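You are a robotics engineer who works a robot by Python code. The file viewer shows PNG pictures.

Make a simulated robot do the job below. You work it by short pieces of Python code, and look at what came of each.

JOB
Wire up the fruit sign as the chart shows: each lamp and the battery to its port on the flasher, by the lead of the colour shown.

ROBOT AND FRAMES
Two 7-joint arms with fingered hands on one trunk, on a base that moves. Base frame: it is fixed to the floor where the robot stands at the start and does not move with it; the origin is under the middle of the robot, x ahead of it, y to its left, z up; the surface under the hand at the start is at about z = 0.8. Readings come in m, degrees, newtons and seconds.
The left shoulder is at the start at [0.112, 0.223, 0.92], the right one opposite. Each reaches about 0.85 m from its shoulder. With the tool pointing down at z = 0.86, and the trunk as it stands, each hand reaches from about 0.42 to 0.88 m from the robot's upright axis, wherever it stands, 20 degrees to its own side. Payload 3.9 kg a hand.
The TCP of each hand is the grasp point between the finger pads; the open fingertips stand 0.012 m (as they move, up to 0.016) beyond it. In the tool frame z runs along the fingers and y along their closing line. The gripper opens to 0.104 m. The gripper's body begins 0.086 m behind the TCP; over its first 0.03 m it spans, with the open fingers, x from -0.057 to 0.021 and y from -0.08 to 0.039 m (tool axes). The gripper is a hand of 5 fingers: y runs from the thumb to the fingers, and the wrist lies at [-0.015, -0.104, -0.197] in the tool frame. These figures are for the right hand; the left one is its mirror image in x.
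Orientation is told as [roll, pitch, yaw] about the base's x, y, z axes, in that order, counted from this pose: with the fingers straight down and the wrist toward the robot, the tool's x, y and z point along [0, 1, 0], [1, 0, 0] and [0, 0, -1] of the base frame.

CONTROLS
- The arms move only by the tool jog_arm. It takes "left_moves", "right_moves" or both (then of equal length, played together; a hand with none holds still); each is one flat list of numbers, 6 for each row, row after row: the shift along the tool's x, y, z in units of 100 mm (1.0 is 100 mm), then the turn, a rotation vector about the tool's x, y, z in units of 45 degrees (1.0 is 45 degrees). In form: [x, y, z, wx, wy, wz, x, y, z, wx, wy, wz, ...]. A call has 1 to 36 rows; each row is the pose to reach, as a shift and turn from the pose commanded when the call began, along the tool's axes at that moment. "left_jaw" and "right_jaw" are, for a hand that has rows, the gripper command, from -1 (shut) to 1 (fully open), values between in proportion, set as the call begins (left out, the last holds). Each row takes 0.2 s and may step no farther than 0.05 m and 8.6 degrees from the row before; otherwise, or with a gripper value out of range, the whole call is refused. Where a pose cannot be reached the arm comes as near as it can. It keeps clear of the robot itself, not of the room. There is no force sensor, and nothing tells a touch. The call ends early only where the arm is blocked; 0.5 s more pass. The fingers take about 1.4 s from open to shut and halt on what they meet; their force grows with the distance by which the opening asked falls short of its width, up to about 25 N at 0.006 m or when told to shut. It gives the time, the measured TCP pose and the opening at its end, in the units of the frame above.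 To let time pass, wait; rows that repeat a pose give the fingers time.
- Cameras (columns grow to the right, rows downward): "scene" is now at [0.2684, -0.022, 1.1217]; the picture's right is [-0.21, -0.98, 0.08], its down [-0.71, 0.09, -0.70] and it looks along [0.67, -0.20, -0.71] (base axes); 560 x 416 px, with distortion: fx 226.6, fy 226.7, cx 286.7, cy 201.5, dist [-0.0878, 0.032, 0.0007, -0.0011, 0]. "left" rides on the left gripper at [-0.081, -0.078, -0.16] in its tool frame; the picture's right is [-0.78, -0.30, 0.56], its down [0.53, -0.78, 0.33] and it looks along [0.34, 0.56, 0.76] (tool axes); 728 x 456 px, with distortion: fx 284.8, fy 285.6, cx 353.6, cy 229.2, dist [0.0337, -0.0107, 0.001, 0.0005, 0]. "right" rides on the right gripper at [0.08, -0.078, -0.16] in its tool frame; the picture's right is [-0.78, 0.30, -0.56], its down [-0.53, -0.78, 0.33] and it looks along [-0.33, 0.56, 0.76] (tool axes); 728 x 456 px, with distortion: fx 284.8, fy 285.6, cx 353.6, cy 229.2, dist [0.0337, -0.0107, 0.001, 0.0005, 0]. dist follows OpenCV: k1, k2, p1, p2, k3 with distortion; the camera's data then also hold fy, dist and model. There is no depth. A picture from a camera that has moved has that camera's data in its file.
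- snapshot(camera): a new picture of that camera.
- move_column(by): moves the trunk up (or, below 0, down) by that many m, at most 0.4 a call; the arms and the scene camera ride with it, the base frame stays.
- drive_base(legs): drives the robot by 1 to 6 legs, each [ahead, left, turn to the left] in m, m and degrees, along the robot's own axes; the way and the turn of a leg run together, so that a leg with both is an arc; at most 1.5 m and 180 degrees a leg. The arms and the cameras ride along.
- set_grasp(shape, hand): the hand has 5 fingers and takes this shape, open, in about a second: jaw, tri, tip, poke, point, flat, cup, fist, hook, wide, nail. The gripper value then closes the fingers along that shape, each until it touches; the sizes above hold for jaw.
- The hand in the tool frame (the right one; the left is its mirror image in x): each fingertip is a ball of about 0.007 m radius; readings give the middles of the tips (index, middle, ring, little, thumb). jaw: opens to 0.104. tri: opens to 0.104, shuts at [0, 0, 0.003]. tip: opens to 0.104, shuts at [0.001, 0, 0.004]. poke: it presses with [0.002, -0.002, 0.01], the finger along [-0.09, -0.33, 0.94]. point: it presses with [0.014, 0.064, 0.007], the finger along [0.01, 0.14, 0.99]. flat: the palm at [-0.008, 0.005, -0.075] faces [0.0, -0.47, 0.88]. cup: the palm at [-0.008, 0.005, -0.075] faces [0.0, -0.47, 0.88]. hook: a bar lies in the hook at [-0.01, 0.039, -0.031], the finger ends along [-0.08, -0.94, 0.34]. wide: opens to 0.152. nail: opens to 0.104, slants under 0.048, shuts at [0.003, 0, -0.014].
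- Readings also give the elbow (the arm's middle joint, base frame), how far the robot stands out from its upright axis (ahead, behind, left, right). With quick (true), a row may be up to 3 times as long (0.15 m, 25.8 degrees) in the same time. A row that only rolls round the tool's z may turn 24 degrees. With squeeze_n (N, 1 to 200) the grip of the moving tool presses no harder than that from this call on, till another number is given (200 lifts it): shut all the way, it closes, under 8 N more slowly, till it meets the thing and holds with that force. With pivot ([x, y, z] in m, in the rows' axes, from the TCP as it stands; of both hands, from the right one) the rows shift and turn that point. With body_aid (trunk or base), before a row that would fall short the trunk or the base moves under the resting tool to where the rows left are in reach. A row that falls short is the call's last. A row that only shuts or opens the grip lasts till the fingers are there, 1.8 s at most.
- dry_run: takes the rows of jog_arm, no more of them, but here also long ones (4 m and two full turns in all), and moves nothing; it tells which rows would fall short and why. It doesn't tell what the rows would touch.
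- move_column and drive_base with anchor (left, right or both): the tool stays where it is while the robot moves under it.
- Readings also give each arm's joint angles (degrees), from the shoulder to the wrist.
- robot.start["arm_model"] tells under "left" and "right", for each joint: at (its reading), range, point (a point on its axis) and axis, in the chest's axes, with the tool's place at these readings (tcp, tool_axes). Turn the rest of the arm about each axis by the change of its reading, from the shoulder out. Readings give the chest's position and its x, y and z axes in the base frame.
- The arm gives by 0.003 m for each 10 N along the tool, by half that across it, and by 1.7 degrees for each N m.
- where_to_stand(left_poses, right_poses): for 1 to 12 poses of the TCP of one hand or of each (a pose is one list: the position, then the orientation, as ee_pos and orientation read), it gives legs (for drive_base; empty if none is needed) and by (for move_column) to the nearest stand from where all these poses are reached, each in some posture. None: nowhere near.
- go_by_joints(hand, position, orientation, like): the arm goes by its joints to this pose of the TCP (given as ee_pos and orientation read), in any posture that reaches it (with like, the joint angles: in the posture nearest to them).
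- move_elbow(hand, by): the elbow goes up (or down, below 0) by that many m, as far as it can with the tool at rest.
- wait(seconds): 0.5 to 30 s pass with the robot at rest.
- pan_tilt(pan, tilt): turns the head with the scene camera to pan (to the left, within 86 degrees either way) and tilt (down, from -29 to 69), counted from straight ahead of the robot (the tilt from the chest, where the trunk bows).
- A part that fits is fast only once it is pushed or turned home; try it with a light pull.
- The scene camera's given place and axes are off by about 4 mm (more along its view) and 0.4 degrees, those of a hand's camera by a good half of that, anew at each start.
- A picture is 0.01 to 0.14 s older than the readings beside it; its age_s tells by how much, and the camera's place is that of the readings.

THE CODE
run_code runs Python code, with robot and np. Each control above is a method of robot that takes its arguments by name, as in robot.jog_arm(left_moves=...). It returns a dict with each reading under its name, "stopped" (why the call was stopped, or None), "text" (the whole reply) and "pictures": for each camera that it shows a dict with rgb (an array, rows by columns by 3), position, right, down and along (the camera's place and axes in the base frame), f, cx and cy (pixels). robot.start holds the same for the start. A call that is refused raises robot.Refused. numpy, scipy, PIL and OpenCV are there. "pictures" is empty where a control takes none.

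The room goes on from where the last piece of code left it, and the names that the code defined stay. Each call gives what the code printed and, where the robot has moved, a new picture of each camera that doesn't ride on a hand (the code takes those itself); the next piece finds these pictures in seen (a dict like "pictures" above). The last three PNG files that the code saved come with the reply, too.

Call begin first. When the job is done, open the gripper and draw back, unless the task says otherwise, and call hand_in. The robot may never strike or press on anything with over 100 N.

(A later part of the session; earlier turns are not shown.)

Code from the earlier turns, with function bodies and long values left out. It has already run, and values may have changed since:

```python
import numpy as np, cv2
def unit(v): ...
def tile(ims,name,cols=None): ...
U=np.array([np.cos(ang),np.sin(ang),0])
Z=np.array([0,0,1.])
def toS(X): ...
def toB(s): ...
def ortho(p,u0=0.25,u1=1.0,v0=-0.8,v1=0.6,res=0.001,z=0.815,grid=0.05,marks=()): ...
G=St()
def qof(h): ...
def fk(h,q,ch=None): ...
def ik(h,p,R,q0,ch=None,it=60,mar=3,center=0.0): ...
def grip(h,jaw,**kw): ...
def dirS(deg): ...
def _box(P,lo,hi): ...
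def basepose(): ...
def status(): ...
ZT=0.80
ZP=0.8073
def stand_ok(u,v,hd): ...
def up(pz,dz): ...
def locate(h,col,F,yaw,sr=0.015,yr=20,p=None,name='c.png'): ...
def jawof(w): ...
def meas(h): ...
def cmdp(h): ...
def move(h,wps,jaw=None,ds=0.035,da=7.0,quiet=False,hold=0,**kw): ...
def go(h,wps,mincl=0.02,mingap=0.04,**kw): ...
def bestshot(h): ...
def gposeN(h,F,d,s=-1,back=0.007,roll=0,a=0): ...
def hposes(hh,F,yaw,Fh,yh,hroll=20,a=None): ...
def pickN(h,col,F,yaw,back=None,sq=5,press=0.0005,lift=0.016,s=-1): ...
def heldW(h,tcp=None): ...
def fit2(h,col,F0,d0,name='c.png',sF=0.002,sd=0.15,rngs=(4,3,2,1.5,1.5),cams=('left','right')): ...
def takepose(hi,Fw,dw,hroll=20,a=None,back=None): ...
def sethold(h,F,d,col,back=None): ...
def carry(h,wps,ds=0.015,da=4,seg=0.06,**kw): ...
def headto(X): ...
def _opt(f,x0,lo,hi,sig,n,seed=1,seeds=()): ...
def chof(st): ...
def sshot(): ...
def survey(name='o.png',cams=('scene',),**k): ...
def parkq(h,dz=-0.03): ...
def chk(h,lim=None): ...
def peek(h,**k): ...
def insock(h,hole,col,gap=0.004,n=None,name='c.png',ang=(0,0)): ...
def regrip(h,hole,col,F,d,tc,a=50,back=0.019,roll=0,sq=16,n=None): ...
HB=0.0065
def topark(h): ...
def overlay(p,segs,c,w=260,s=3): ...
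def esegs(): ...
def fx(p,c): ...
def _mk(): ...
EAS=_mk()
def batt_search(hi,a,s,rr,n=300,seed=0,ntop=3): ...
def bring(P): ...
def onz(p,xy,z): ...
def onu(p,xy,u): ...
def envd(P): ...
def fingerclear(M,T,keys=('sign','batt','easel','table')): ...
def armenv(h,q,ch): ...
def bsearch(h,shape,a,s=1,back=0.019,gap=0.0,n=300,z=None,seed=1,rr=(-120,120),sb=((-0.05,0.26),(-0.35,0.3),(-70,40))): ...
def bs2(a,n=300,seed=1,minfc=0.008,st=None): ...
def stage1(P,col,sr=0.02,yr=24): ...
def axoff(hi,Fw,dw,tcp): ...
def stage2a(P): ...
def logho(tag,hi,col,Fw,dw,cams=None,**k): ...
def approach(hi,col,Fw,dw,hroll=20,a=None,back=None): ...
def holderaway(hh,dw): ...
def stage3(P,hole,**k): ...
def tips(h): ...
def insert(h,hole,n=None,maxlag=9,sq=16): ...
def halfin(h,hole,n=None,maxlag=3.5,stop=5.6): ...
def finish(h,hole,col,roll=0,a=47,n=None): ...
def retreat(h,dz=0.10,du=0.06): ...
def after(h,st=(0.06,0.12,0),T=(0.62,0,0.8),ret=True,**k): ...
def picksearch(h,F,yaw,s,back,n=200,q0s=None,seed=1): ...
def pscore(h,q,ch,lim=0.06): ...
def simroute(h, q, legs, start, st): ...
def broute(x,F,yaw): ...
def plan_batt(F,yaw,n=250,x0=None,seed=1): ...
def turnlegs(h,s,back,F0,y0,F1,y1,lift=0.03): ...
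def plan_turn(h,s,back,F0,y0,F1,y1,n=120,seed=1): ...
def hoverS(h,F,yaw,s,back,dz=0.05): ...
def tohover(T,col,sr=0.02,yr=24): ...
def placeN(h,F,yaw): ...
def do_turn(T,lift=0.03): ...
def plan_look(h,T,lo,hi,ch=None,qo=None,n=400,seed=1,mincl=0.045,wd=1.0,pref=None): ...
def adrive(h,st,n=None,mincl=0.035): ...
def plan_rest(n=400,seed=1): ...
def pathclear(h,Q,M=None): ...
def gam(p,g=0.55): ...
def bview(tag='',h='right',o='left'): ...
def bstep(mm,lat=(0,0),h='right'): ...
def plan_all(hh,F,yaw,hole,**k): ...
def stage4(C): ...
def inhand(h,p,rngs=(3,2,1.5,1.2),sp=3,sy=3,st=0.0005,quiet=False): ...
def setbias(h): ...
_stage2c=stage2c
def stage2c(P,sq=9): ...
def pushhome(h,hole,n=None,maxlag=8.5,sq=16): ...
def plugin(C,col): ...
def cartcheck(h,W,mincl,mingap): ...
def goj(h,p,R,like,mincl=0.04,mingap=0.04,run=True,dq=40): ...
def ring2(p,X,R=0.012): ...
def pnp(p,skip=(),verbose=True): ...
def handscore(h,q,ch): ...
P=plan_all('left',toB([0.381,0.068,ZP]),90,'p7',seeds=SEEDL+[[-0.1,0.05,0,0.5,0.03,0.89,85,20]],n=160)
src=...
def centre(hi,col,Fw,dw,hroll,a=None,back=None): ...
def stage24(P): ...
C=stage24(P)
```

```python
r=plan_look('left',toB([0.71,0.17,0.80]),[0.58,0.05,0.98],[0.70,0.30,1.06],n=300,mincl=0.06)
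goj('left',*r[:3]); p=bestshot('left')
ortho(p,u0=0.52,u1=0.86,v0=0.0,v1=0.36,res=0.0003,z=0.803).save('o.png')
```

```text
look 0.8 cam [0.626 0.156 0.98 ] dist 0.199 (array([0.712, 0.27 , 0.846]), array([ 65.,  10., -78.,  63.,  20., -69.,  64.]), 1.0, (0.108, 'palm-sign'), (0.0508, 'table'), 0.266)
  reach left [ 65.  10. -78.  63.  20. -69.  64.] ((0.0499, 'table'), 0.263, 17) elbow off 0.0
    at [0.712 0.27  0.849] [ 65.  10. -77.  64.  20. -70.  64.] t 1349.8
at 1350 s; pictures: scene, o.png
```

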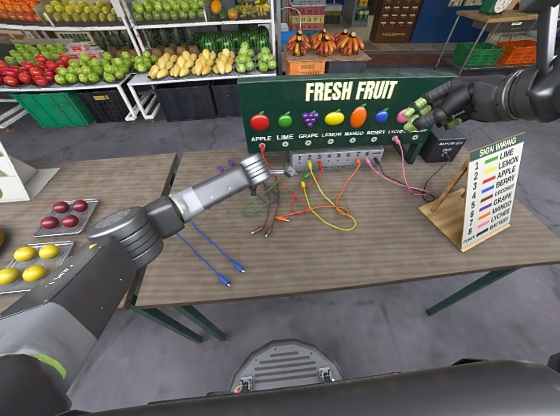

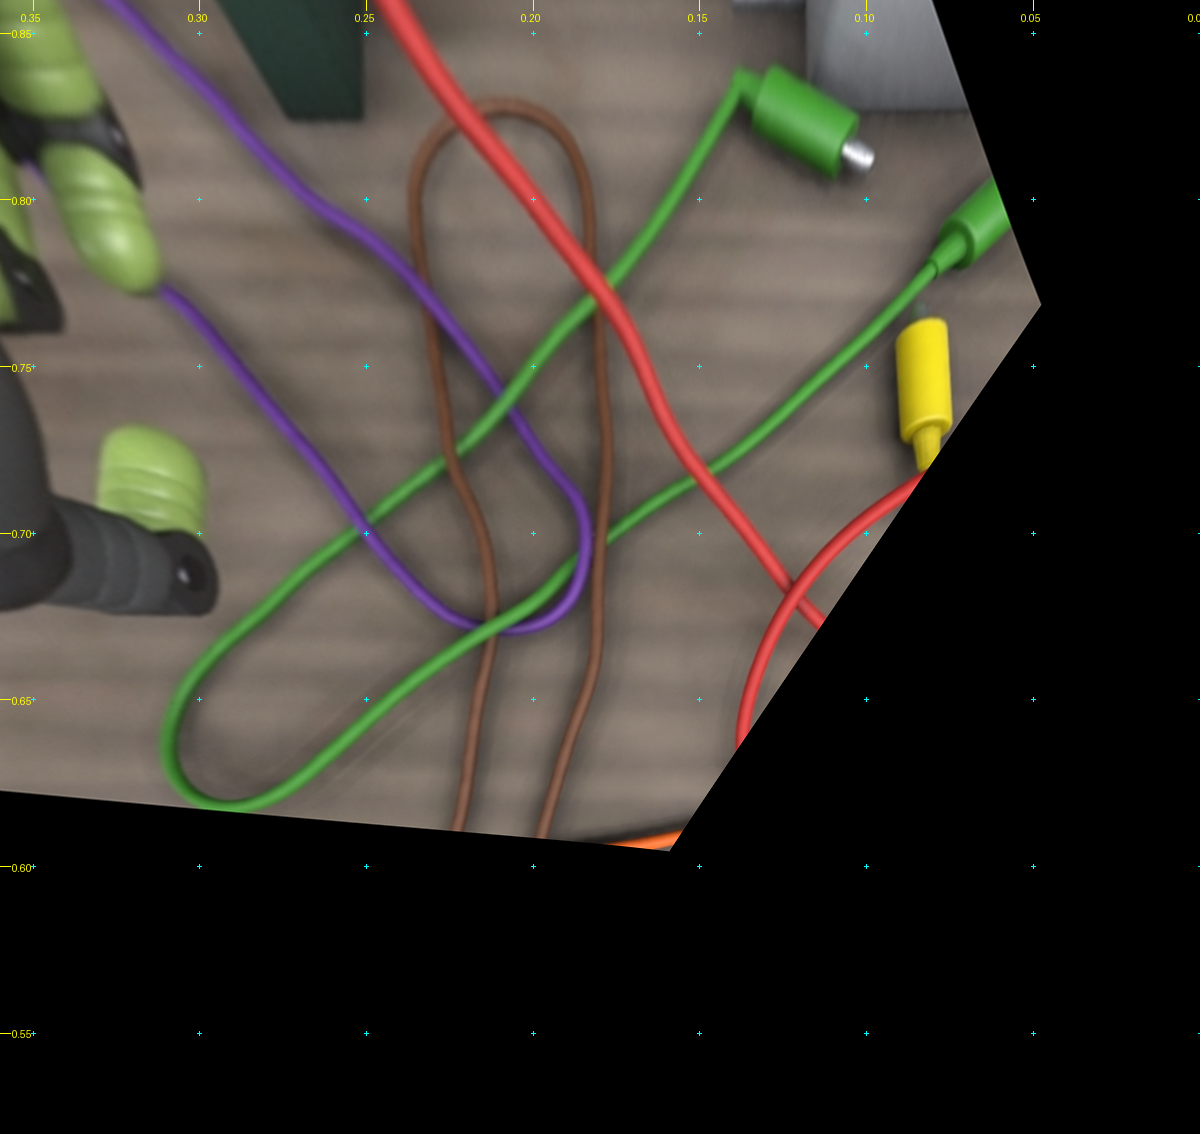

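```python
pc,Rc=cmdp('left'); go('left',(pc+Z*0.1-U*0.06,None),quiet=True); topark('left')
SEEDR=[[-0.05,0.35,-10,0.47,0.2,0.895,-95,20],[-0.08,0.3,-15,0.46,0.18,0.895,-100,22],[-0.05,0.4,-25,0.47,0.2,0.895,-110,25]]
P=plan_all('right',toB([0.428,0.298,ZP]),-140,'p4',seeds=SEEDR,n=220)
```

```text
reach left [ 55.  75. -19. 130.  73. -80.  92.] ((0.1195, 'sign'), 0.204, 14) elbow off 0.033
    at [0.498 0.471 1.195] [ 56.  75. -22. 131.  72. -78.  93.] t 1354.6
handover stand [-0.139  0.367 -1.46 ] at [0.46  0.293 0.891] yaw -113 hroll 24 score 0.88
     right [ 71.   6. -86.  66.  35. -96. 110.] (0.109, 'palm-table')
     right [ 67.   4. -88.  60.  32. -90. 111.] (0.059, 'palm-table')
     right [ 71.   6. -87.  65.  34. -94. 110.] (0.099, 'palm-table')
     right [ 76.   8. -77.  52.  58. -82.  64.] (0.134, 'palm-table')
     left [ 51.  23. -54.  56. -31.  40. 120.] (0.1, 'wrist-table')
     left [ 50.  14. -54.  48. -31.  38. 114.] (0.068, 'wrist-table')
carry: stand [ 0.07  -0.185 -3.744] roll 5 mid [0.5   0.333 0.89 ] -31 score 0.55
     left [ 31.  -4. -40.  81. -38. -64. 131.] (0.104, 'palm-table')
     left [-54.  58.  33. 104.  -1.  -9. 142.] (0.104, 'palm-table')
     left [ 33.   3. -29.  74. -43. -78. 148.] (0.078, 'palm-table')
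     left [ 49.  -2. -29.  41. -44. -65. 159.] (0.058, 'palm-table')
at 1355 s; pictures: scene
```

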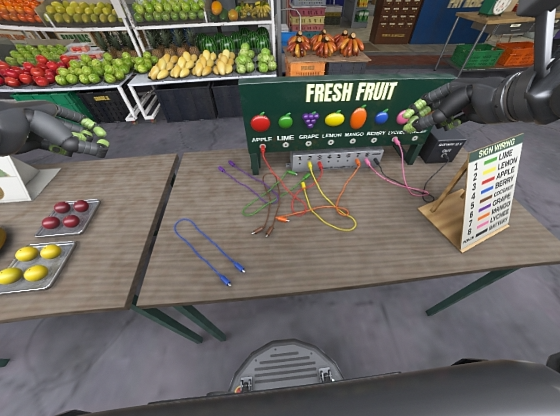

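```python
src='''
def envd(P):
    P=toS(P)
    return {'table':np.minimum(np.minimum(_box(P,[0.36,-0.72,0.76],[1.1,2,ZT]),_box(P,[0.38,0.63,0.76],[1.1,2,0.88])),_box(P,[0.65,0.72,0.76],[1.1,2,1.16])),'sign':np.minimum(_box(P,[0.825,-0.40,0.8],[0.89,0.275,1.16]),_box(P,[0.803,-0.385,0.99],[0.88,0.26,1.08])),
      'batt':_box(P,[0.834,-0.588,0.8],[0.955,-0.456,0.921]),'easel':EAS.query(P)[0]-0.008}
def plan_far(hh,F,yaw,path,hole,n=140,back=None,**k):
    # path: [(u,v,z,yaw),...]; the last is near the hand-over
    e=path[-1]; k.setdefault('wmove',3.0); P=plan_all(hh,toB([e[0],e[1],ZP]),e[3],hole,**k); near=basepose()
    pk=gposeN(hh,F,dirS(yaw),-1,HB); HP,IP=hposes(hh,F,yaw,P['Fh'],P['yh'],P['hroll'])
    W=[up(pk,0.04)]+[gposeN(hh,toB(w[:3]),dirS(w[3]),-1,HB) for w in path[:-1]]+[HP[3]]
    def legs_(x):
        out=[]; k=int(round(x[7])); st1=np.array(x[:3]); st2=np.array(P['st']); same=np.hypot(*(st1-st2)[:2])<0.03 and abs(st1[2]-st2[2])<4
        for i,w in enumerate(W):
            out.append(('go',w))
            if i==k and not same: out.append(('drive',tuple(st2)))
        return (st2 if same else st1),out
    def f(x):
        if not stand_ok(*x[:3]): return None
        st1,L=legs_(x); ch=chof(st1); q,er=ik(hh,*pk,np.array([65,x[3],x[4],70,x[5],-80,x[6]]),ch,it=40,center=0.0,mar=6)
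        if er>1e-3: return -2-er,None
        sc,QQ=simroute(hh,q,L,pk,st1)
        return min(sc,pscore(hh,q,ch),0.9)-0.1*np.hypot(*(st1-P['st'])[:2])-0.001*abs(st1[2]-P['st'][2])-(0.5*np.linalg.norm(fk(hh,QQ[-1][0],chof(P['st']))[2][3]-fk(hh,P['Q1'][-1],chof(P['st']))[2][3]) if sc>-0.3 else 0),(q,QQ)
    sc,x,r=_opt(f,list(P['st'])+[15,-85,35,90,1],[-0.15,-0.35,-50,0,-120,-20,0,0],[0.26,0.5,50,60,-40,90,140,len(W)-2+0.49],[0.02,0.04,6,8,10,15,20,0.6],n,seeds=[[0.0,toS(F)[1]+(0.1 if hh=='right' else -0.1),0,15,-85,35,90,1],[0.15,toS(F)[1]-0.2,10,15,-85,35,60,1]])
    st1,L=legs_(x); print('pick stand',np.round(st1,3),'score',round(sc,2),r[0].round(0))
    for (kind,_),a in zip(L,r[1]): print('   ',kind,a[0].round(0),*a[1:])
    P.update(st2=P['st'],st=tuple(float(v) for v in st1),F=F,yaw=yaw,legs=L,Q1=[r[0]]+P['Q1'][1:],sc1=sc); return P
def dragto(P):
    hh=P['hh']; pickN(hh,P['col'],P['F'],P['yaw'],sq=7)
    for kind,x in P['legs']:
        if kind=='go': carry(hh,[x],seg=0.1,mingap=0.03)
        else: adrive(hh,x)
def handover(P):
    hh,hi,col=P['hh'],P['hi'],P['col']; peek(hh,sp=5); bring(P); chk(hh)
    Fw,dw=fit2(hh,col,*heldW(hh),name='c.png')
    P['Fw'],P['dw']=approach(hi,col,Fw,dw,P['hroll']); stage2c(P)
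def stage34(P):
    C=stage3(P,P['hole']); G.C=C
    if C['sc']<0.45: raise Exception('poor carry plan')
    stage4(C); return C
'''
open('h19.py','a').write(src); exec(src)
SEEDR+=[[0.0,0.05,-5,0.54,0.0,0.895,-80,20],[-0.03,0.0,0,0.52,0.0,0.895,-75,20]]
P=plan_far('right',toB([0.428,0.298,ZP]),-140,[(0.43,0.16,0.86,-105),(0.53,0.0,0.895,-75)],'p4',seeds=SEEDR)
```

```text
handover stand [ 0.03   0.116 -1.246] at [0.53  0.    0.885] yaw -75 hroll 20 score 0.91
     right [ 62.  38. -81. 103.  34. -63.  57.] (0.109, 'palm-table')
     right [ 58.  36. -82.  98.  29. -57.  58.] (0.059, 'palm-table')
     right [ 61.  38. -81. 102.  33. -61.  57.] (0.099, 'palm-table')
     right [ 72.  31. -80.  91.  60. -77.  44.] (0.129, 'palm-table')
     left [ 13.  22. -51. 110. -55. -30. 115.] (0.091, 'flange-table')
     left [ 16.  11. -50.  95. -64. -25. 121.] (0.055, 'wrist-table')
carry: stand [  0.01   -0.156 -28.332] roll 0 mid [0.683 0.007 0.899] -54 score 0.83
     left [ 37.  -3. -41.  74. -20. -46. 114.] (0.113, 'fore-table')
     left [-14.  55.   4. 105.   3. -32. 128.] (0.114, 'palm-table')
     left [ 25.  14.  -8.  80. -48. -81. 145.] (0.073, 'elbow-table')
     left [ 40.  14.  -9.  52. -49. -69. 154.] (0.059, 'palm-table')
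pick stand [-0.074  0.389 -1.478] score 0.84 [ 71.  13. -99.  81.  39. -95. 125.]
    go [ 74.  15. -96.  86.  41. -99. 124.] 1.09 (0.356, 'palm-sign') [0.25 0.09 1.1 ]
    go [  80.   46. -104.  105.   35.  -66.   92.] 1.99 (0.339, 'palm-sign') [ 0.17 -0.06  1.15]
    drive [  73.    5. -101.  102.   34.  -98.  115.] 1.14 (0.203, 'elbow-easel') [ 0.36 -0.12  1.09]
    go [ 84.  31. -97.  91.  69. -67.  49.] 2.2 (0.163, 'fore-easel') [ 0.33 -0.26  1.16]
at 1355 s; pictures: none, as the robot has not moved
```

```python
stage1(P,'blue',0.012,20)
FB,yB=locate('right','blue',toB([0.387,0.333,ZP]),-140,0.012,20,p=G.lastp,name=None)
print('lateral',(FB-P['F'])@np.cross(Z,dirS(P['yaw'])),'axial',(FB-P['F'])@dirS(P['yaw']))
```

```text
sweep (0.216, 'right palm-easel')
base [-0.08   0.383 -2.1  ] t 1357.2
  no straight way; by joints
  goj right [  78.   18.  -93.   93.   47. -105.  122.] 0.0 {'cl': (0.169, 'palm-table'), 'tip': 0.069, 'gap': 0.218, 'self': np.float64(0.169)}
right gbj [0.416  0.2872 0.9018] [  79.   18.  -94.   94.   47. -104.  123.] t 1366.6
right at [0.4163 0.2855 0.8457] err [ 0.6 -1.5  1.9] 0.3 q [ 74.  16. -98.  89.  43. -99. 125.] open 0.0262 t 1367.4
blue coarse 0.79 F [0.4266 0.2978 0.8073] yaw -135.4 n 54 res 0.1
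blue coarse 0.81 F [0.3902 0.335  0.8073] yaw -135.6 n 56 res 0.17
lateral -0.05202400776907269 axial -0.0001318270887817731
at 1367 s; pictures: scene, c.png
```

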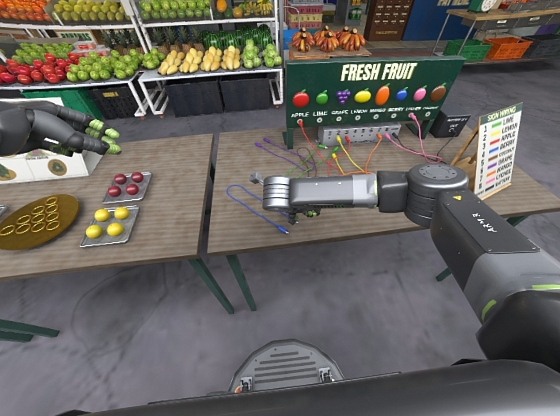

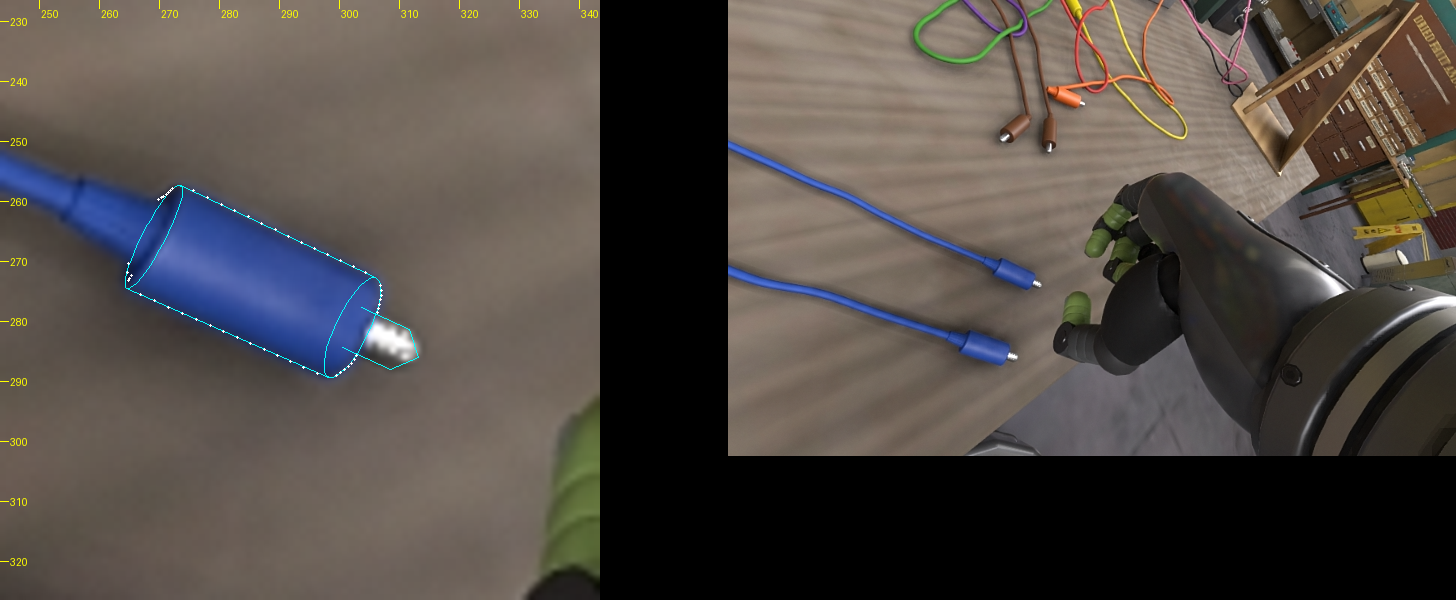

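```python
grip('right',jawof(0.021))
dragto(P); headto(toB([0.55,0.15,0.8])); status()
```

```text
near: F [0.428  0.299  0.8073] -135.8 res 0.07 n 47 off [-0.9  2.3  0.8]
  closed: heights 1.9 2.1 open 0.0089 back 6.1 res 0.13 n 37
  inhand dx [-0.4 -0.2  0.2] rot [0.1 2.2] n 43 res 0.08 open 0.0087
  carry check {'q': array([ 73.1539,  12.9612, -97.7306,  82.1336,  42.6328, -96.1894, 122.7289]), 'err': np.float64(0.0), 'mar': 19, 'cl': (0.099, 'palm-table'), 'gap': 0.235}
  inhand dx [-0.4 -0.3  0.2] rot [-0.4  2.9] n 43 res 0.09 open 0.0084
  t 1374.9 [ 73.  13. -97.  83.  42. -97. 123.]
  carry check {'q': array([  78.9146,   44.1762, -104.4374,  101.8212,   36.2626,  -64.6318,   90.6229]), 'err': np.float64(0.0001), 'mar': 24, 'cl': (0.104, 'palm-table'), 'gap': 0.267}
  inhand dx [-0.5 -0.2  0.2] rot [-0.7  2.9] n 43 res 0.09 open 0.0084
  inhand dx [-0.5 -0.2  0.2] rot [-0.7  3. ] n 43 res 0.08 open 0.0084
  t 1378.7 [  79.   44. -104.  102.   36.  -65.   90.]
  base [-0.039  0.295 -1.1  ] [  78.   34. -104.  108.   34.  -77.  101.] pred [  78.   34. -103.  108.   33.  -79.  101.] (0.314, 'elbow-easel') tcp [0.433 0.16  0.847] 
  base [-0.005  0.207 -1.8  ] [  75.   20. -102.  106.   34.  -88.  107.] pred [  77.   20. -103.  108.   34.  -89.  109.] (0.253, 'elbow-easel') tcp [0.432 0.16  0.847] 
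  base [ 0.029  0.112 -1.4  ] [  72.    5. -101.  100.   35.  -96.  112.] pred [  73.    5. -101.  102.   34.  -98.  114.] (0.211, 'elbow-easel') tcp [0.434 0.159 0.846] 
  carry check {'q': array([ 81.3714,  29.508 , -96.8459,  86.8655,  70.0122, -65.8818,  46.1861]), 'err': np.float64(0.0001), 'mar': 27, 'cl': (0.116, 'palm-table'), 'gap': 0.177}
  inhand dx [-0.2 -0.6  0. ] rot [-1.8  5. ] n 43 res 0.08 open 0.0083
  inhand dx [-0.5 -0.7 -0.2] rot [-1.2  3.4] n 43 res 0.07 open 0.0076
  t 1391.5 [ 80.  30. -95.  87.  69. -67.  47.]
base [ 0.029  0.112 -1.4  ] chest z 1.2093 gap 0.266
  left [0.4615 0.3696 1.1944] [ 55.  75. -22. 131.  72. -78.  93.] (0.315, 'elbow-table') open 0.0272
  right [0.5264 0.0003 0.8734] [ 80.  30. -95.  87.  69. -67.  46.] (0.13, 'palm-table') open 0.0076
at 1393 s; pictures: scene, pick.png, carry.png
```

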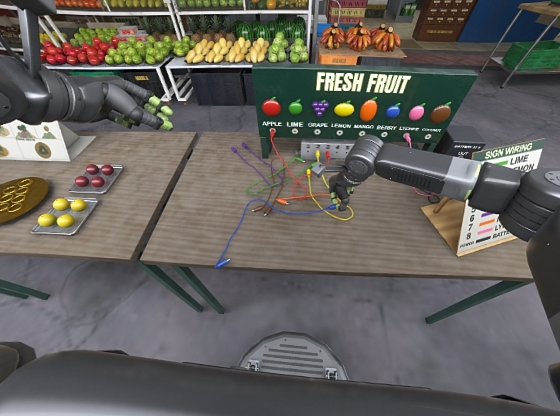

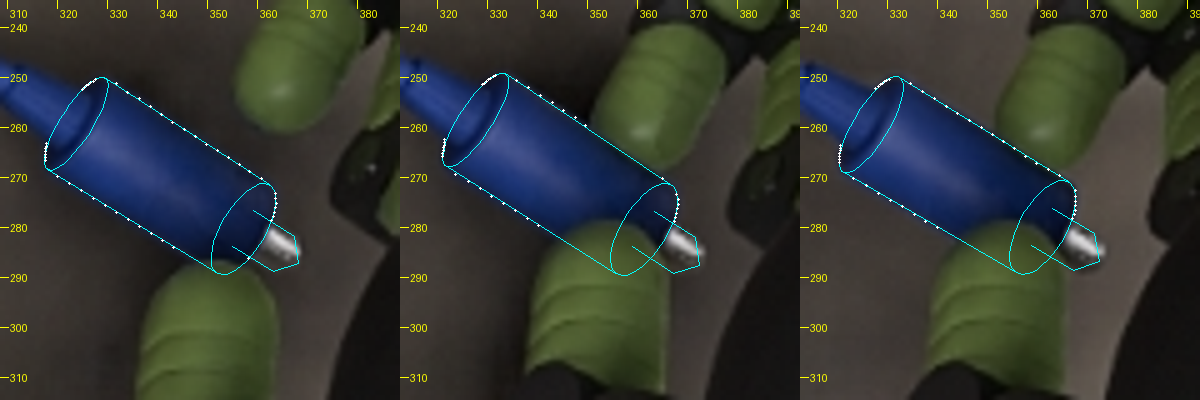

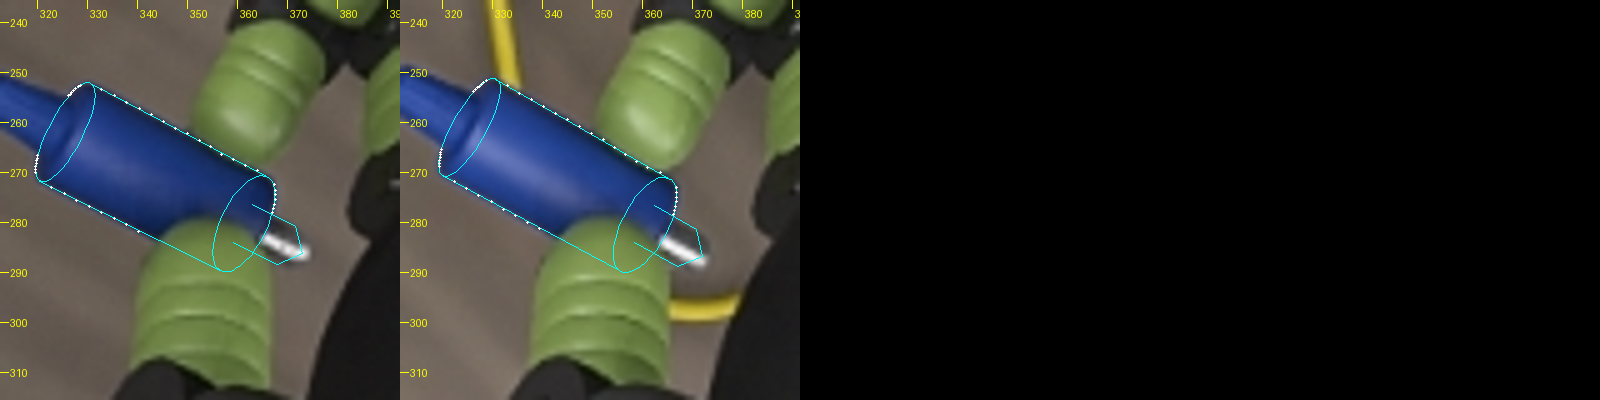

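```python
survey(u0=0.28,u1=0.8,v0=-0.1,v1=0.6,res=0.0006)
```

```text
at 1393 s; pictures: o.png
```

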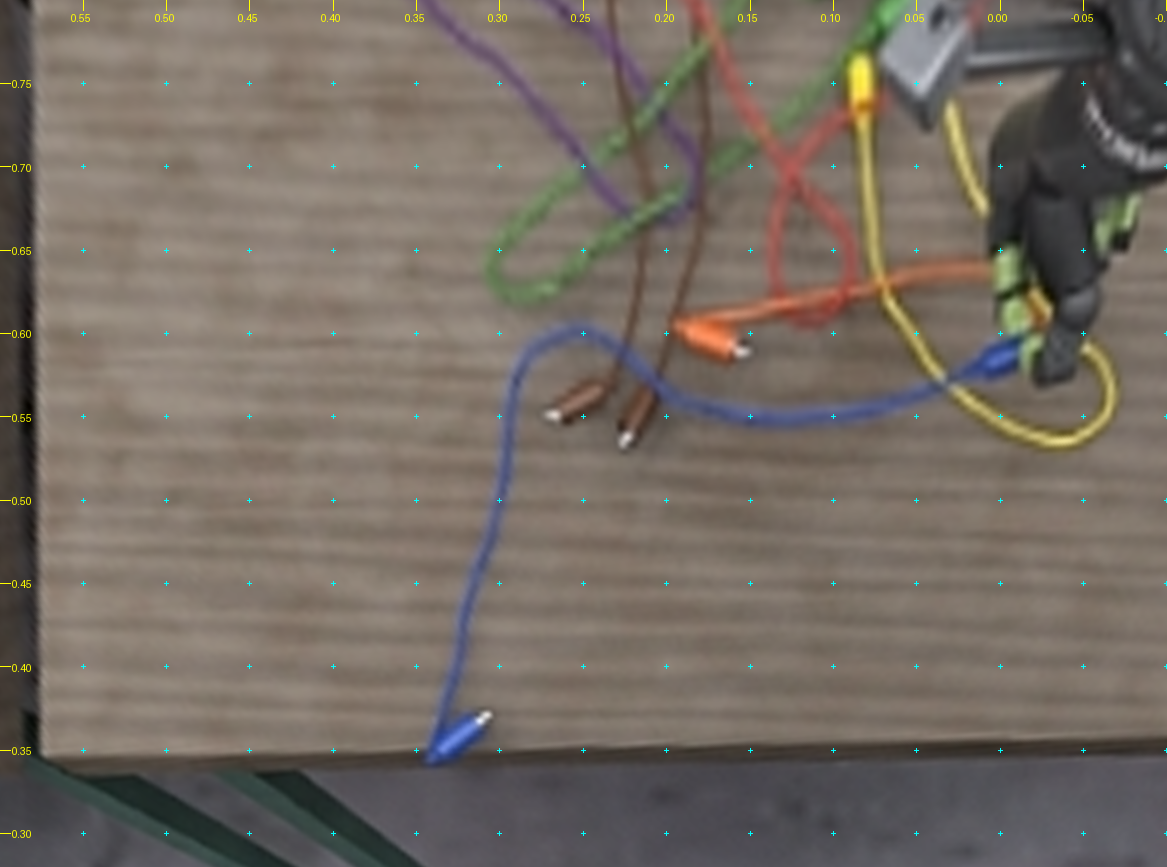

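```python
ims=[]
def osnap(**k):
    a=dict(u0=0.3,u1=0.75,v0=-0.1,v1=0.45,res=0.0011,z=0.805); a.update(k); return ortho(sshot(),**a)
for F_,y_ in (((0.58,-0.005,0.92),-72),((0.63,-0.02,0.95),-68),((0.67,-0.06,0.96),-66)):
    carry('right',[gposeN('right',toB(F_),dirS(y_),-1,HB,roll=-15)],seg=0.1); ims.append(osnap())
tile(ims,'o.png',cols=3)
```

```text
carry check {'q': array([ 83.0804,  28.0128, -93.0141,  79.9694,  71.1946, -64.0588,  37.1034]), 'err': np.float64(0.0), 'mar': 49, 'cl': (0.149, 'palm-table'), 'gap': 0.266}
  inhand dx [-0.2 -0.5 -0. ] rot [-1.9  5.2] n 43 res 0.07 open 0.0081
  t 1394.7 [ 83.  29. -92.  81.  71. -65.  37.]
  carry check {'q': array([ 84.9683,  23.5669, -89.5402,  64.9107,  78.5624, -65.045 ,  20.0423]), 'err': np.float64(0.0001), 'mar': 47, 'cl': (0.139, 'palm-sign'), 'gap': 0.278}
  inhand dx [-0.2 -0.5 -0. ] rot [-2.1  5.3] n 43 res 0.08 open 0.0081
  t 1396.5 [ 85.  24. -90.  66.  78. -65.  21.]
  carry check {'q': array([ 85.3449,  20.3133, -87.3374,  48.4787,  84.5448, -65.0388,   3.1304]), 'err': np.float64(0.0001), 'mar': 43, 'cl': (0.099, 'palm-sign'), 'gap': 0.317}
  inhand dx [-0.2 -0.5  0. ] rot [-1.8  5.6] n 42 res 0.09 open 0.0081
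  t 1398.2 [ 85.  21. -87.  50.  83. -65.   4.]
at 1399 s; pictures: scene, carry.png, o.png
```

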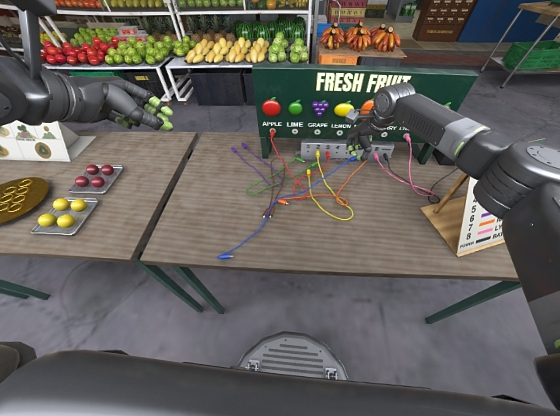

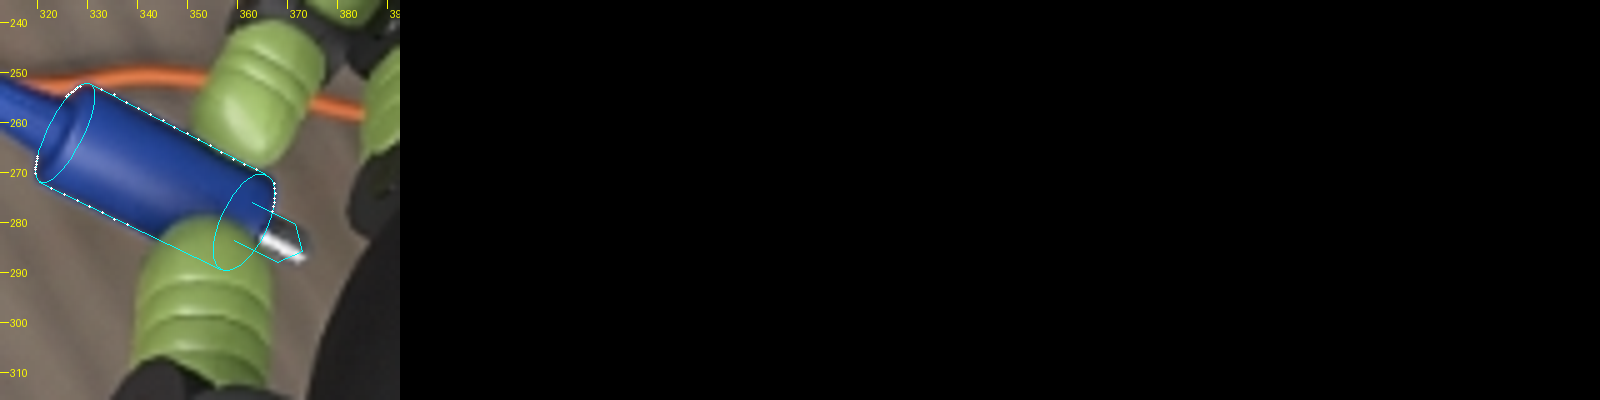

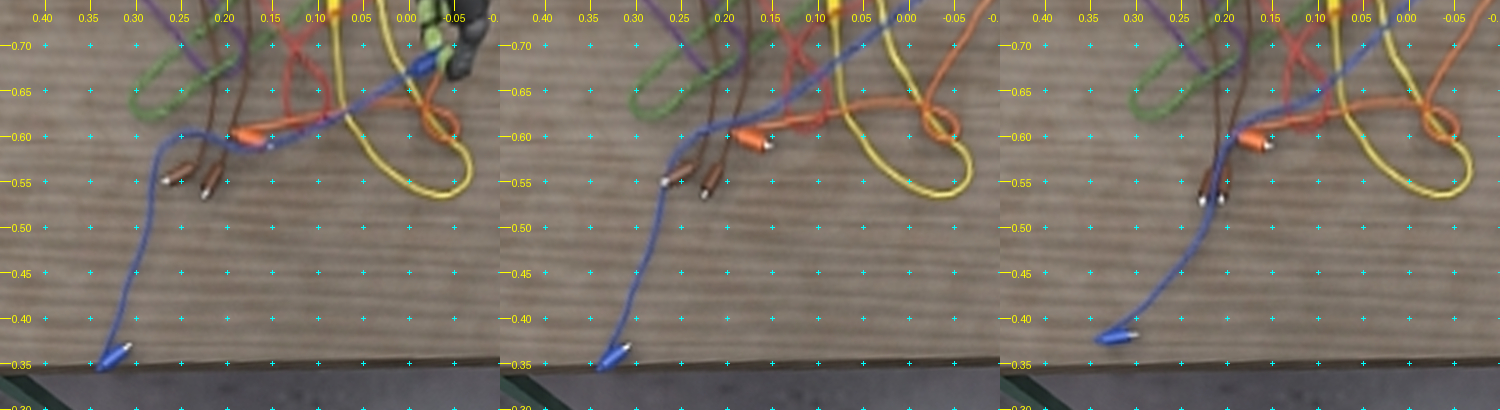

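```python
def replan_ho(P,u,v,yaw,n=160,**k):
    hh=P['hh']; k.setdefault('wmove',3.0); k.setdefault('zr',(0.89,0.92)); k.setdefault('ur',(u-0.03,min(u+0.02,0.67))); b=basepose()
    N=plan_all(hh,toB([u,v,ZP]),yaw,P['hole'],n=n,seeds=[[b[0],b[1],b[2],u,v,0.9,yaw,20],[b[0]+0.08,b[1]-0.06,b[2],u,v,0.9,yaw,20]],**k)
    HP,IP=hposes(hh,N['F'],N['yaw'],N['Fh'],N['yh'],N['hroll']); N['col']=P['col']; N['HP']=HP
    s,QQ=simroute(hh,qof(hh),[('drive',N['st']),('go',HP[3])],cmdp(hh),basepose()); print('transit',round(s,2),[(a[0].round(0),a[1],a[2]) for a in QQ]); N['sc1']=s
    return N
P2=replan_ho(P,0.65,-0.07,-70)
```

```text
handover stand [ 0.048  0.121 -5.985] at [ 0.648 -0.07   0.908] yaw -69 hroll 16 score 0.93
     right [ 68.  30. -78.  72.  57. -47.  21.] (0.104, 'fore-easel')
     right [ 64.  27. -79.  66.  56. -41.  19.] (0.059, 'palm-table')
     right [ 67.  29. -79.  71.  57. -46.  21.] (0.099, 'palm-table')
     right [ 78.  23. -79.  61.  71. -67.  12.] (0.112, 'fore-easel')
     left [ 27.   9. -54.  92. -62. -39. 120.] (0.083, 'fore-table')
     left [ 33.  -0. -54.  71. -74. -35. 134.] (0.066, 'wrist-table')
carry: stand [  0.005  -0.151 -36.226] roll 0 mid [ 0.705 -0.021  0.897] -57 score 0.88
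     left [ 38.  -1. -40.  73. -19. -44. 114.] (0.101, 'elbow-table')
     left [-23.  56.  12. 103.   3. -28. 131.] (0.112, 'palm-table')
     left [ 18.  19.  -1.  86. -45. -83. 146.] (0.066, 'elbow-table')
     left [ 32.  21.  -3.  61. -46. -72. 152.] (0.059, 'palm-table')
transit 1.15 [(array([ 87.,  19., -87.,  55.,  82., -66.,   6.]), 1.15, (0.069, 'palm-sign')), (array([ 83.,  23., -89.,  61.,  79., -62.,  13.]), 1.57, (0.094, 'palm-sign'))]
at 1399 s; pictures: none, as the robot has not moved
```

```python
P=P2; adrive('right',P['st']); carry('right',[P['HP'][3]],seg=0.1); handover(P); osnap(res=0.0007).save('o.png')
```

```text
base [ 0.045  0.124 -5.9  ] [ 85.  18. -86.  50.  83. -66.   4.] pred [ 87.  19. -87.  55.  82. -66.   6.] (0.071, 'palm-sign') tcp [ 0.666 -0.059  0.945] 
  carry check {'q': array([ 80.3084,  20.9831, -88.2751,  56.2334,  79.3766, -61.6979,   9.9639]), 'err': np.float64(0.0), 'mar': 42, 'cl': (0.11, 'palm-sign'), 'gap': 0.311}
  inhand dx [-0.1 -0.6 -0.3] rot [-2.6  6.3] n 38 res 0.05 open 0.0077
  t 1402.2 [ 80.  21. -87.  57.  79. -62.  10.]
  inhand dx [-0.  -0.6 -0.3] rot [-4.5  5.5] n 38 res 0.05 open 0.0077
  bring gap 30.4
  reach left [ 24.   5. -47.  95. -53. -36. 106.] ((0.105, 'fore-table'), 0.021, 13) elbow off 0.031
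    at [ 0.591 -0.006  0.981] [ 24.   6. -46.  96. -52. -36. 104.] t 1406.6
  fit2 F [ 0.6442 -0.0713  0.9068] dF [-0.4  0.6 -0.2] yaw -66.0 pitch 7.5 n [26, 38] res 0.12 shifts [ 0.6 -0.7 -0.7 -0.3]
  gap 26.0
   near back 43.2 up -16.2 y -0.7 a 55.4 yaw 1.0 idx [-7.6 19.6  4.4] mid [ 9.  20.5  4.1] th [ -0.1 -20.4   3.2] t 1409.0
  gap 6.5
  spread of estimates [0.1 0.5 0.1]
   fine back 20.0 up -0.1 y -0.2 a 55.7 yaw 2.0 idx [-7.6 19.6  4.4] mid [ 9.  20.5  4.1] th [ -0.1 -20.4   3.2] t 1410.7
  closed idx [-9.2  6.9  4.2] mid [ 8.5 11.2  3.7] th [ -0.9 -13.1   2.8] t 1412.5
  closed idx [-9.3  9.2  3.8] mid [8.6 9.8 4.2] th [ -0.1 -12.9   3.2] t 1416.7
   free back 20.4 up -1.0 y -0.1 a 57.2 yaw 4.8 idx [-8.5  7.9  4. ] mid [8.6 9.8 4.2] th [ -0.1 -12.9   3.2] t 1420.6
   free back 21.1 up -2.7 y 0.9 a 58.3 yaw 4.4 idx [-8.5  7.9  4. ] mid [10.3  9.9  3.8] th [  0.5 -12.5   3.1] t 1421.3
  inhand dx [-0.2  0.1  0. ] rot [1.  0.2] n 35 res 0.11 open 0.0063
at 1421 s; pictures: scene, c.png, ho.png, o.png
```

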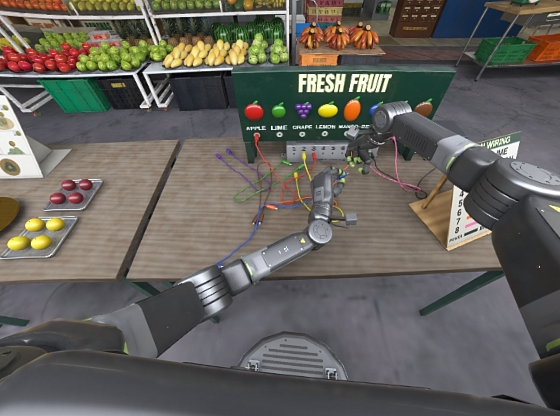

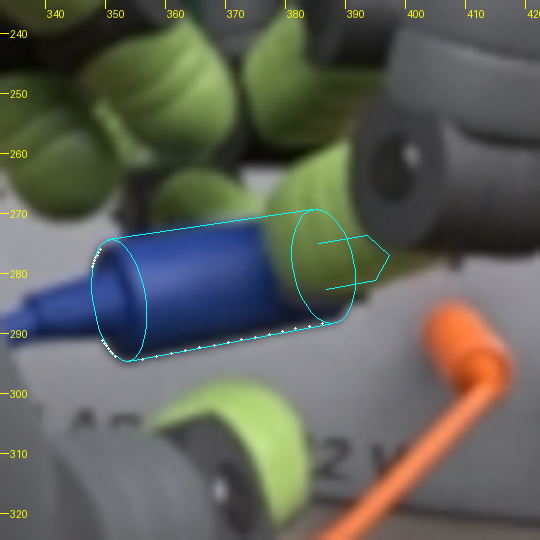

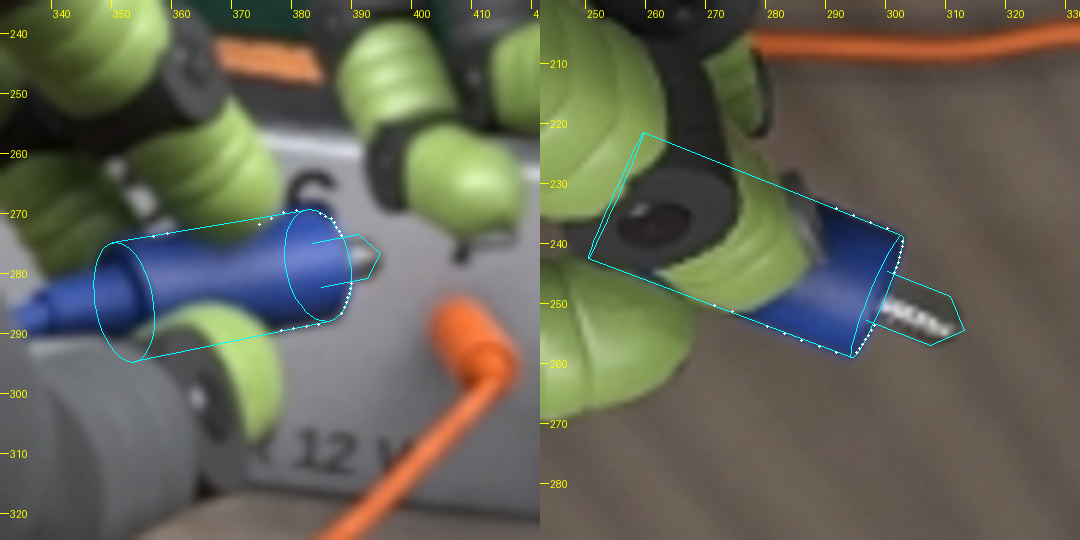

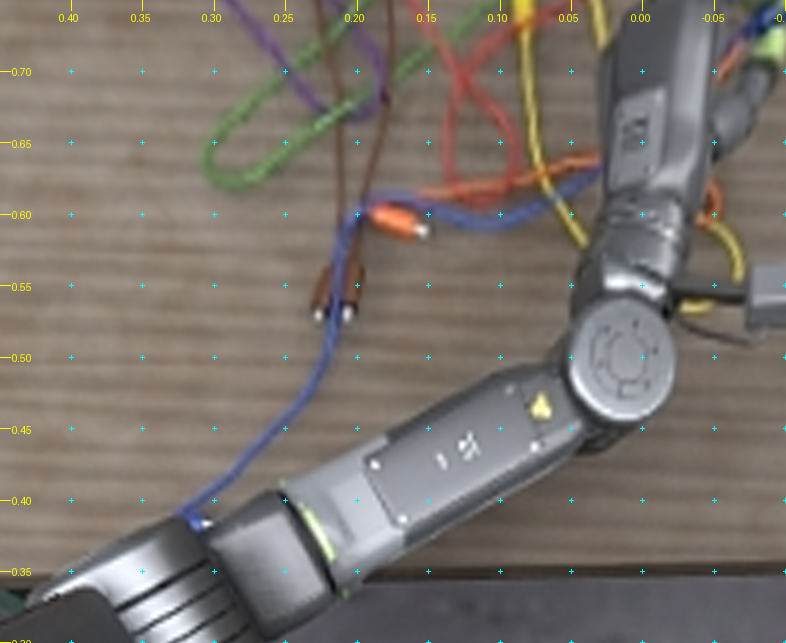

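```python
src='''
def refine_hold(P,n=3,w0=2):
    hh,hi,col=P['hh'],P['hi'],P['col']; H=G.held[hi]; Fs=[H['F']]*w0; ds=[H['d']]*w0; bk=[H['back']]*w0
    for k in range(n):
        move(hh,(cmdp(hh)[0]+Z*0.004+P['dw']*0.002,None),quiet=True); pt,Rt=meas(hi)
        Fw,dw,tc,o=logho('more',hi,col,pt+Rt@np.mean(Fs,0),Rt@unit(np.mean(ds,0)),sF=0.002,sd=0.1,rngs=(3,2,1.5,1.5)); Fs.append(tc[1].T@(Fw-tc[0])); ds.append(tc[1].T@dw); bk.append(o[0])
    sethold(hi,np.mean(Fs,0),unit(np.mean(ds,0)),col,back=float(np.mean(bk))); peek(hi); setbias(hi)
def stage2c(P,sq=9): _stage2c(P,sq); refine_hold(P,2)
'''
open('h19.py','a').write(src); exec(src)
refine_hold(P,3)
C=stage34(P)
```

```text
more back 20.9 up -2.2 y 0.7 a 59.0 yaw 4.8 idx [-8.5  7.9  4. ] mid [10.3  9.9  3.8] th [  0.5 -12.5   3.1] t 1422.0
   more back 20.7 up -2.0 y 0.6 a 58.6 yaw 4.8 idx [-8.5  7.9  4. ] mid [10.3  9.9  3.8] th [  0.5 -12.5   3.1] t 1422.6
   more back 20.9 up -2.3 y 0.6 a 58.7 yaw 4.9 idx [-9.2  6.9  4.1] mid [10.3  9.9  3.8] th [  0.5 -12.5   3.1] t 1423.1
  inhand dx [-0.1  0.1  0. ] rot [0.7 0. ] n 34 res 0.1 open 0.0064
  reach right [106.  78. -65. 125.  84. -78.  94.] ((0.0807, 'easel'), 0.17, 19) elbow off 0.052
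    at [ 0.434 -0.193  1.264] [107.  78. -65. 125.  84. -78.  94.] t 1428.3
  inhand dx [-0.3 -0.  -0. ] rot [ 1. -0.] n 35 res 0.1 open 0.0064
carry: stand [  0.06   -0.142 -20.345] roll 19 mid [ 0.712 -0.035  0.891] -55 score 0.84
     left [ 42.  -5. -40.  66. -11. -48. 116.] (0.104, 'palm-table')
     left [ 10.  46. -15. 104.  16. -42. 115.] (0.104, 'palm-table')
     left [ 23.   8. -10.  90. -36. -81. 148.] (0.065, 'elbow-table')
     left [ 35.   8. -10.  66. -35. -70. 153.] (0.055, 'palm-table')
  carry check {'q': array([ 43.5614,   0.1883, -44.5421,  64.5365,  -1.5291, -42.9972, 114.3297]), 'err': np.float64(0.0001), 'mar': 21, 'cl': (0.063, 'wrist-table'), 'gap': 0.259}
  inhand dx [-0.   0.1 -0. ] rot [ 2.3 -0.6] n 33 res 0.06 open 0.0064
  inhand dx [-0.   0.1 -0.1] rot [ 2.7 -0.4] n 34 res 0.05 open 0.0064
  inhand dx [-0.1  0.  -0.1] rot [ 2.8 -0.9] n 33 res 0.03 open 0.0064
  t 1434.0 [ 45.   2. -48.  66.  -1. -44. 118.]
  base [  0.051   0.034 -10.5  ] [ 38.  20. -44.  83.   6. -46. 116.] pred [ 39.  20. -43.  85.   5. -47. 116.] (0.118, 'palm-sign') tcp [ 0.697 -0.013  0.896] 
  base [  0.055  -0.052 -15.8  ] [ 29.  38. -37.  95.  14. -43. 117.] pred [ 29.  39. -36.  97.  13. -44. 118.] (0.117, 'palm-sign') tcp [ 0.697 -0.013  0.896] 
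  base [  0.06   -0.142 -20.   ] [ 15.  56. -28. 100.  20. -33. 121.] pred [ 15.  58. -27. 102.  19. -33. 123.] (0.118, 'palm-sign') tcp [ 0.696 -0.009  0.897] 
  inhand dx [ 0.4 -0.  -0.1] rot [3.9 0.1] n 33 res 0.05 open 0.0051
  carry check {'q': array([ 28.7164,  13.7865, -18.0165,  73.2494, -31.582 , -69.6386, 158.2074]), 'err': np.float64(0.0002), 'mar': 14, 'cl': (0.053, 'palm-table'), 'gap': 0.447}
  inhand dx [ 0.2  0.1 -0.1] rot [4.2 0.2] n 32 res 0.05 open 0.0053
  inhand dx [ 0.2  0.1 -0.1] rot [4.5 0.3] n 32 res 0.04 open 0.0053
  inhand dx [ 0.2  0.1 -0.1] rot [4.8 0.6] n 31 res 0.05 open 0.0053
  inhand dx [ 0.2  0.1 -0.1] rot [4.1 0.2] n 32 res 0.05 open 0.0052
  t 1450.5 [ 28.  14. -18.  74. -31. -70. 158.]
   aligned gap 12.6 tip [-0.5 -0.1] dir [0. 0.] lag [ 0.6 -2.6 -0.7] slip [ 0.2  0.1 -0.1] [5.2 0.5] holes 6 n 32 open 0.0052
  q [ 31.  14. -18.  70. -33. -67. 160.] (0.051, 'palm-table') idx [-8.9  6.4  2.6] mid [ 9.9 10.2  4.2] th [ -1.9 -12.1   3. ] t 1453.8
at 1455 s; pictures: scene, carry.png, c.png
```

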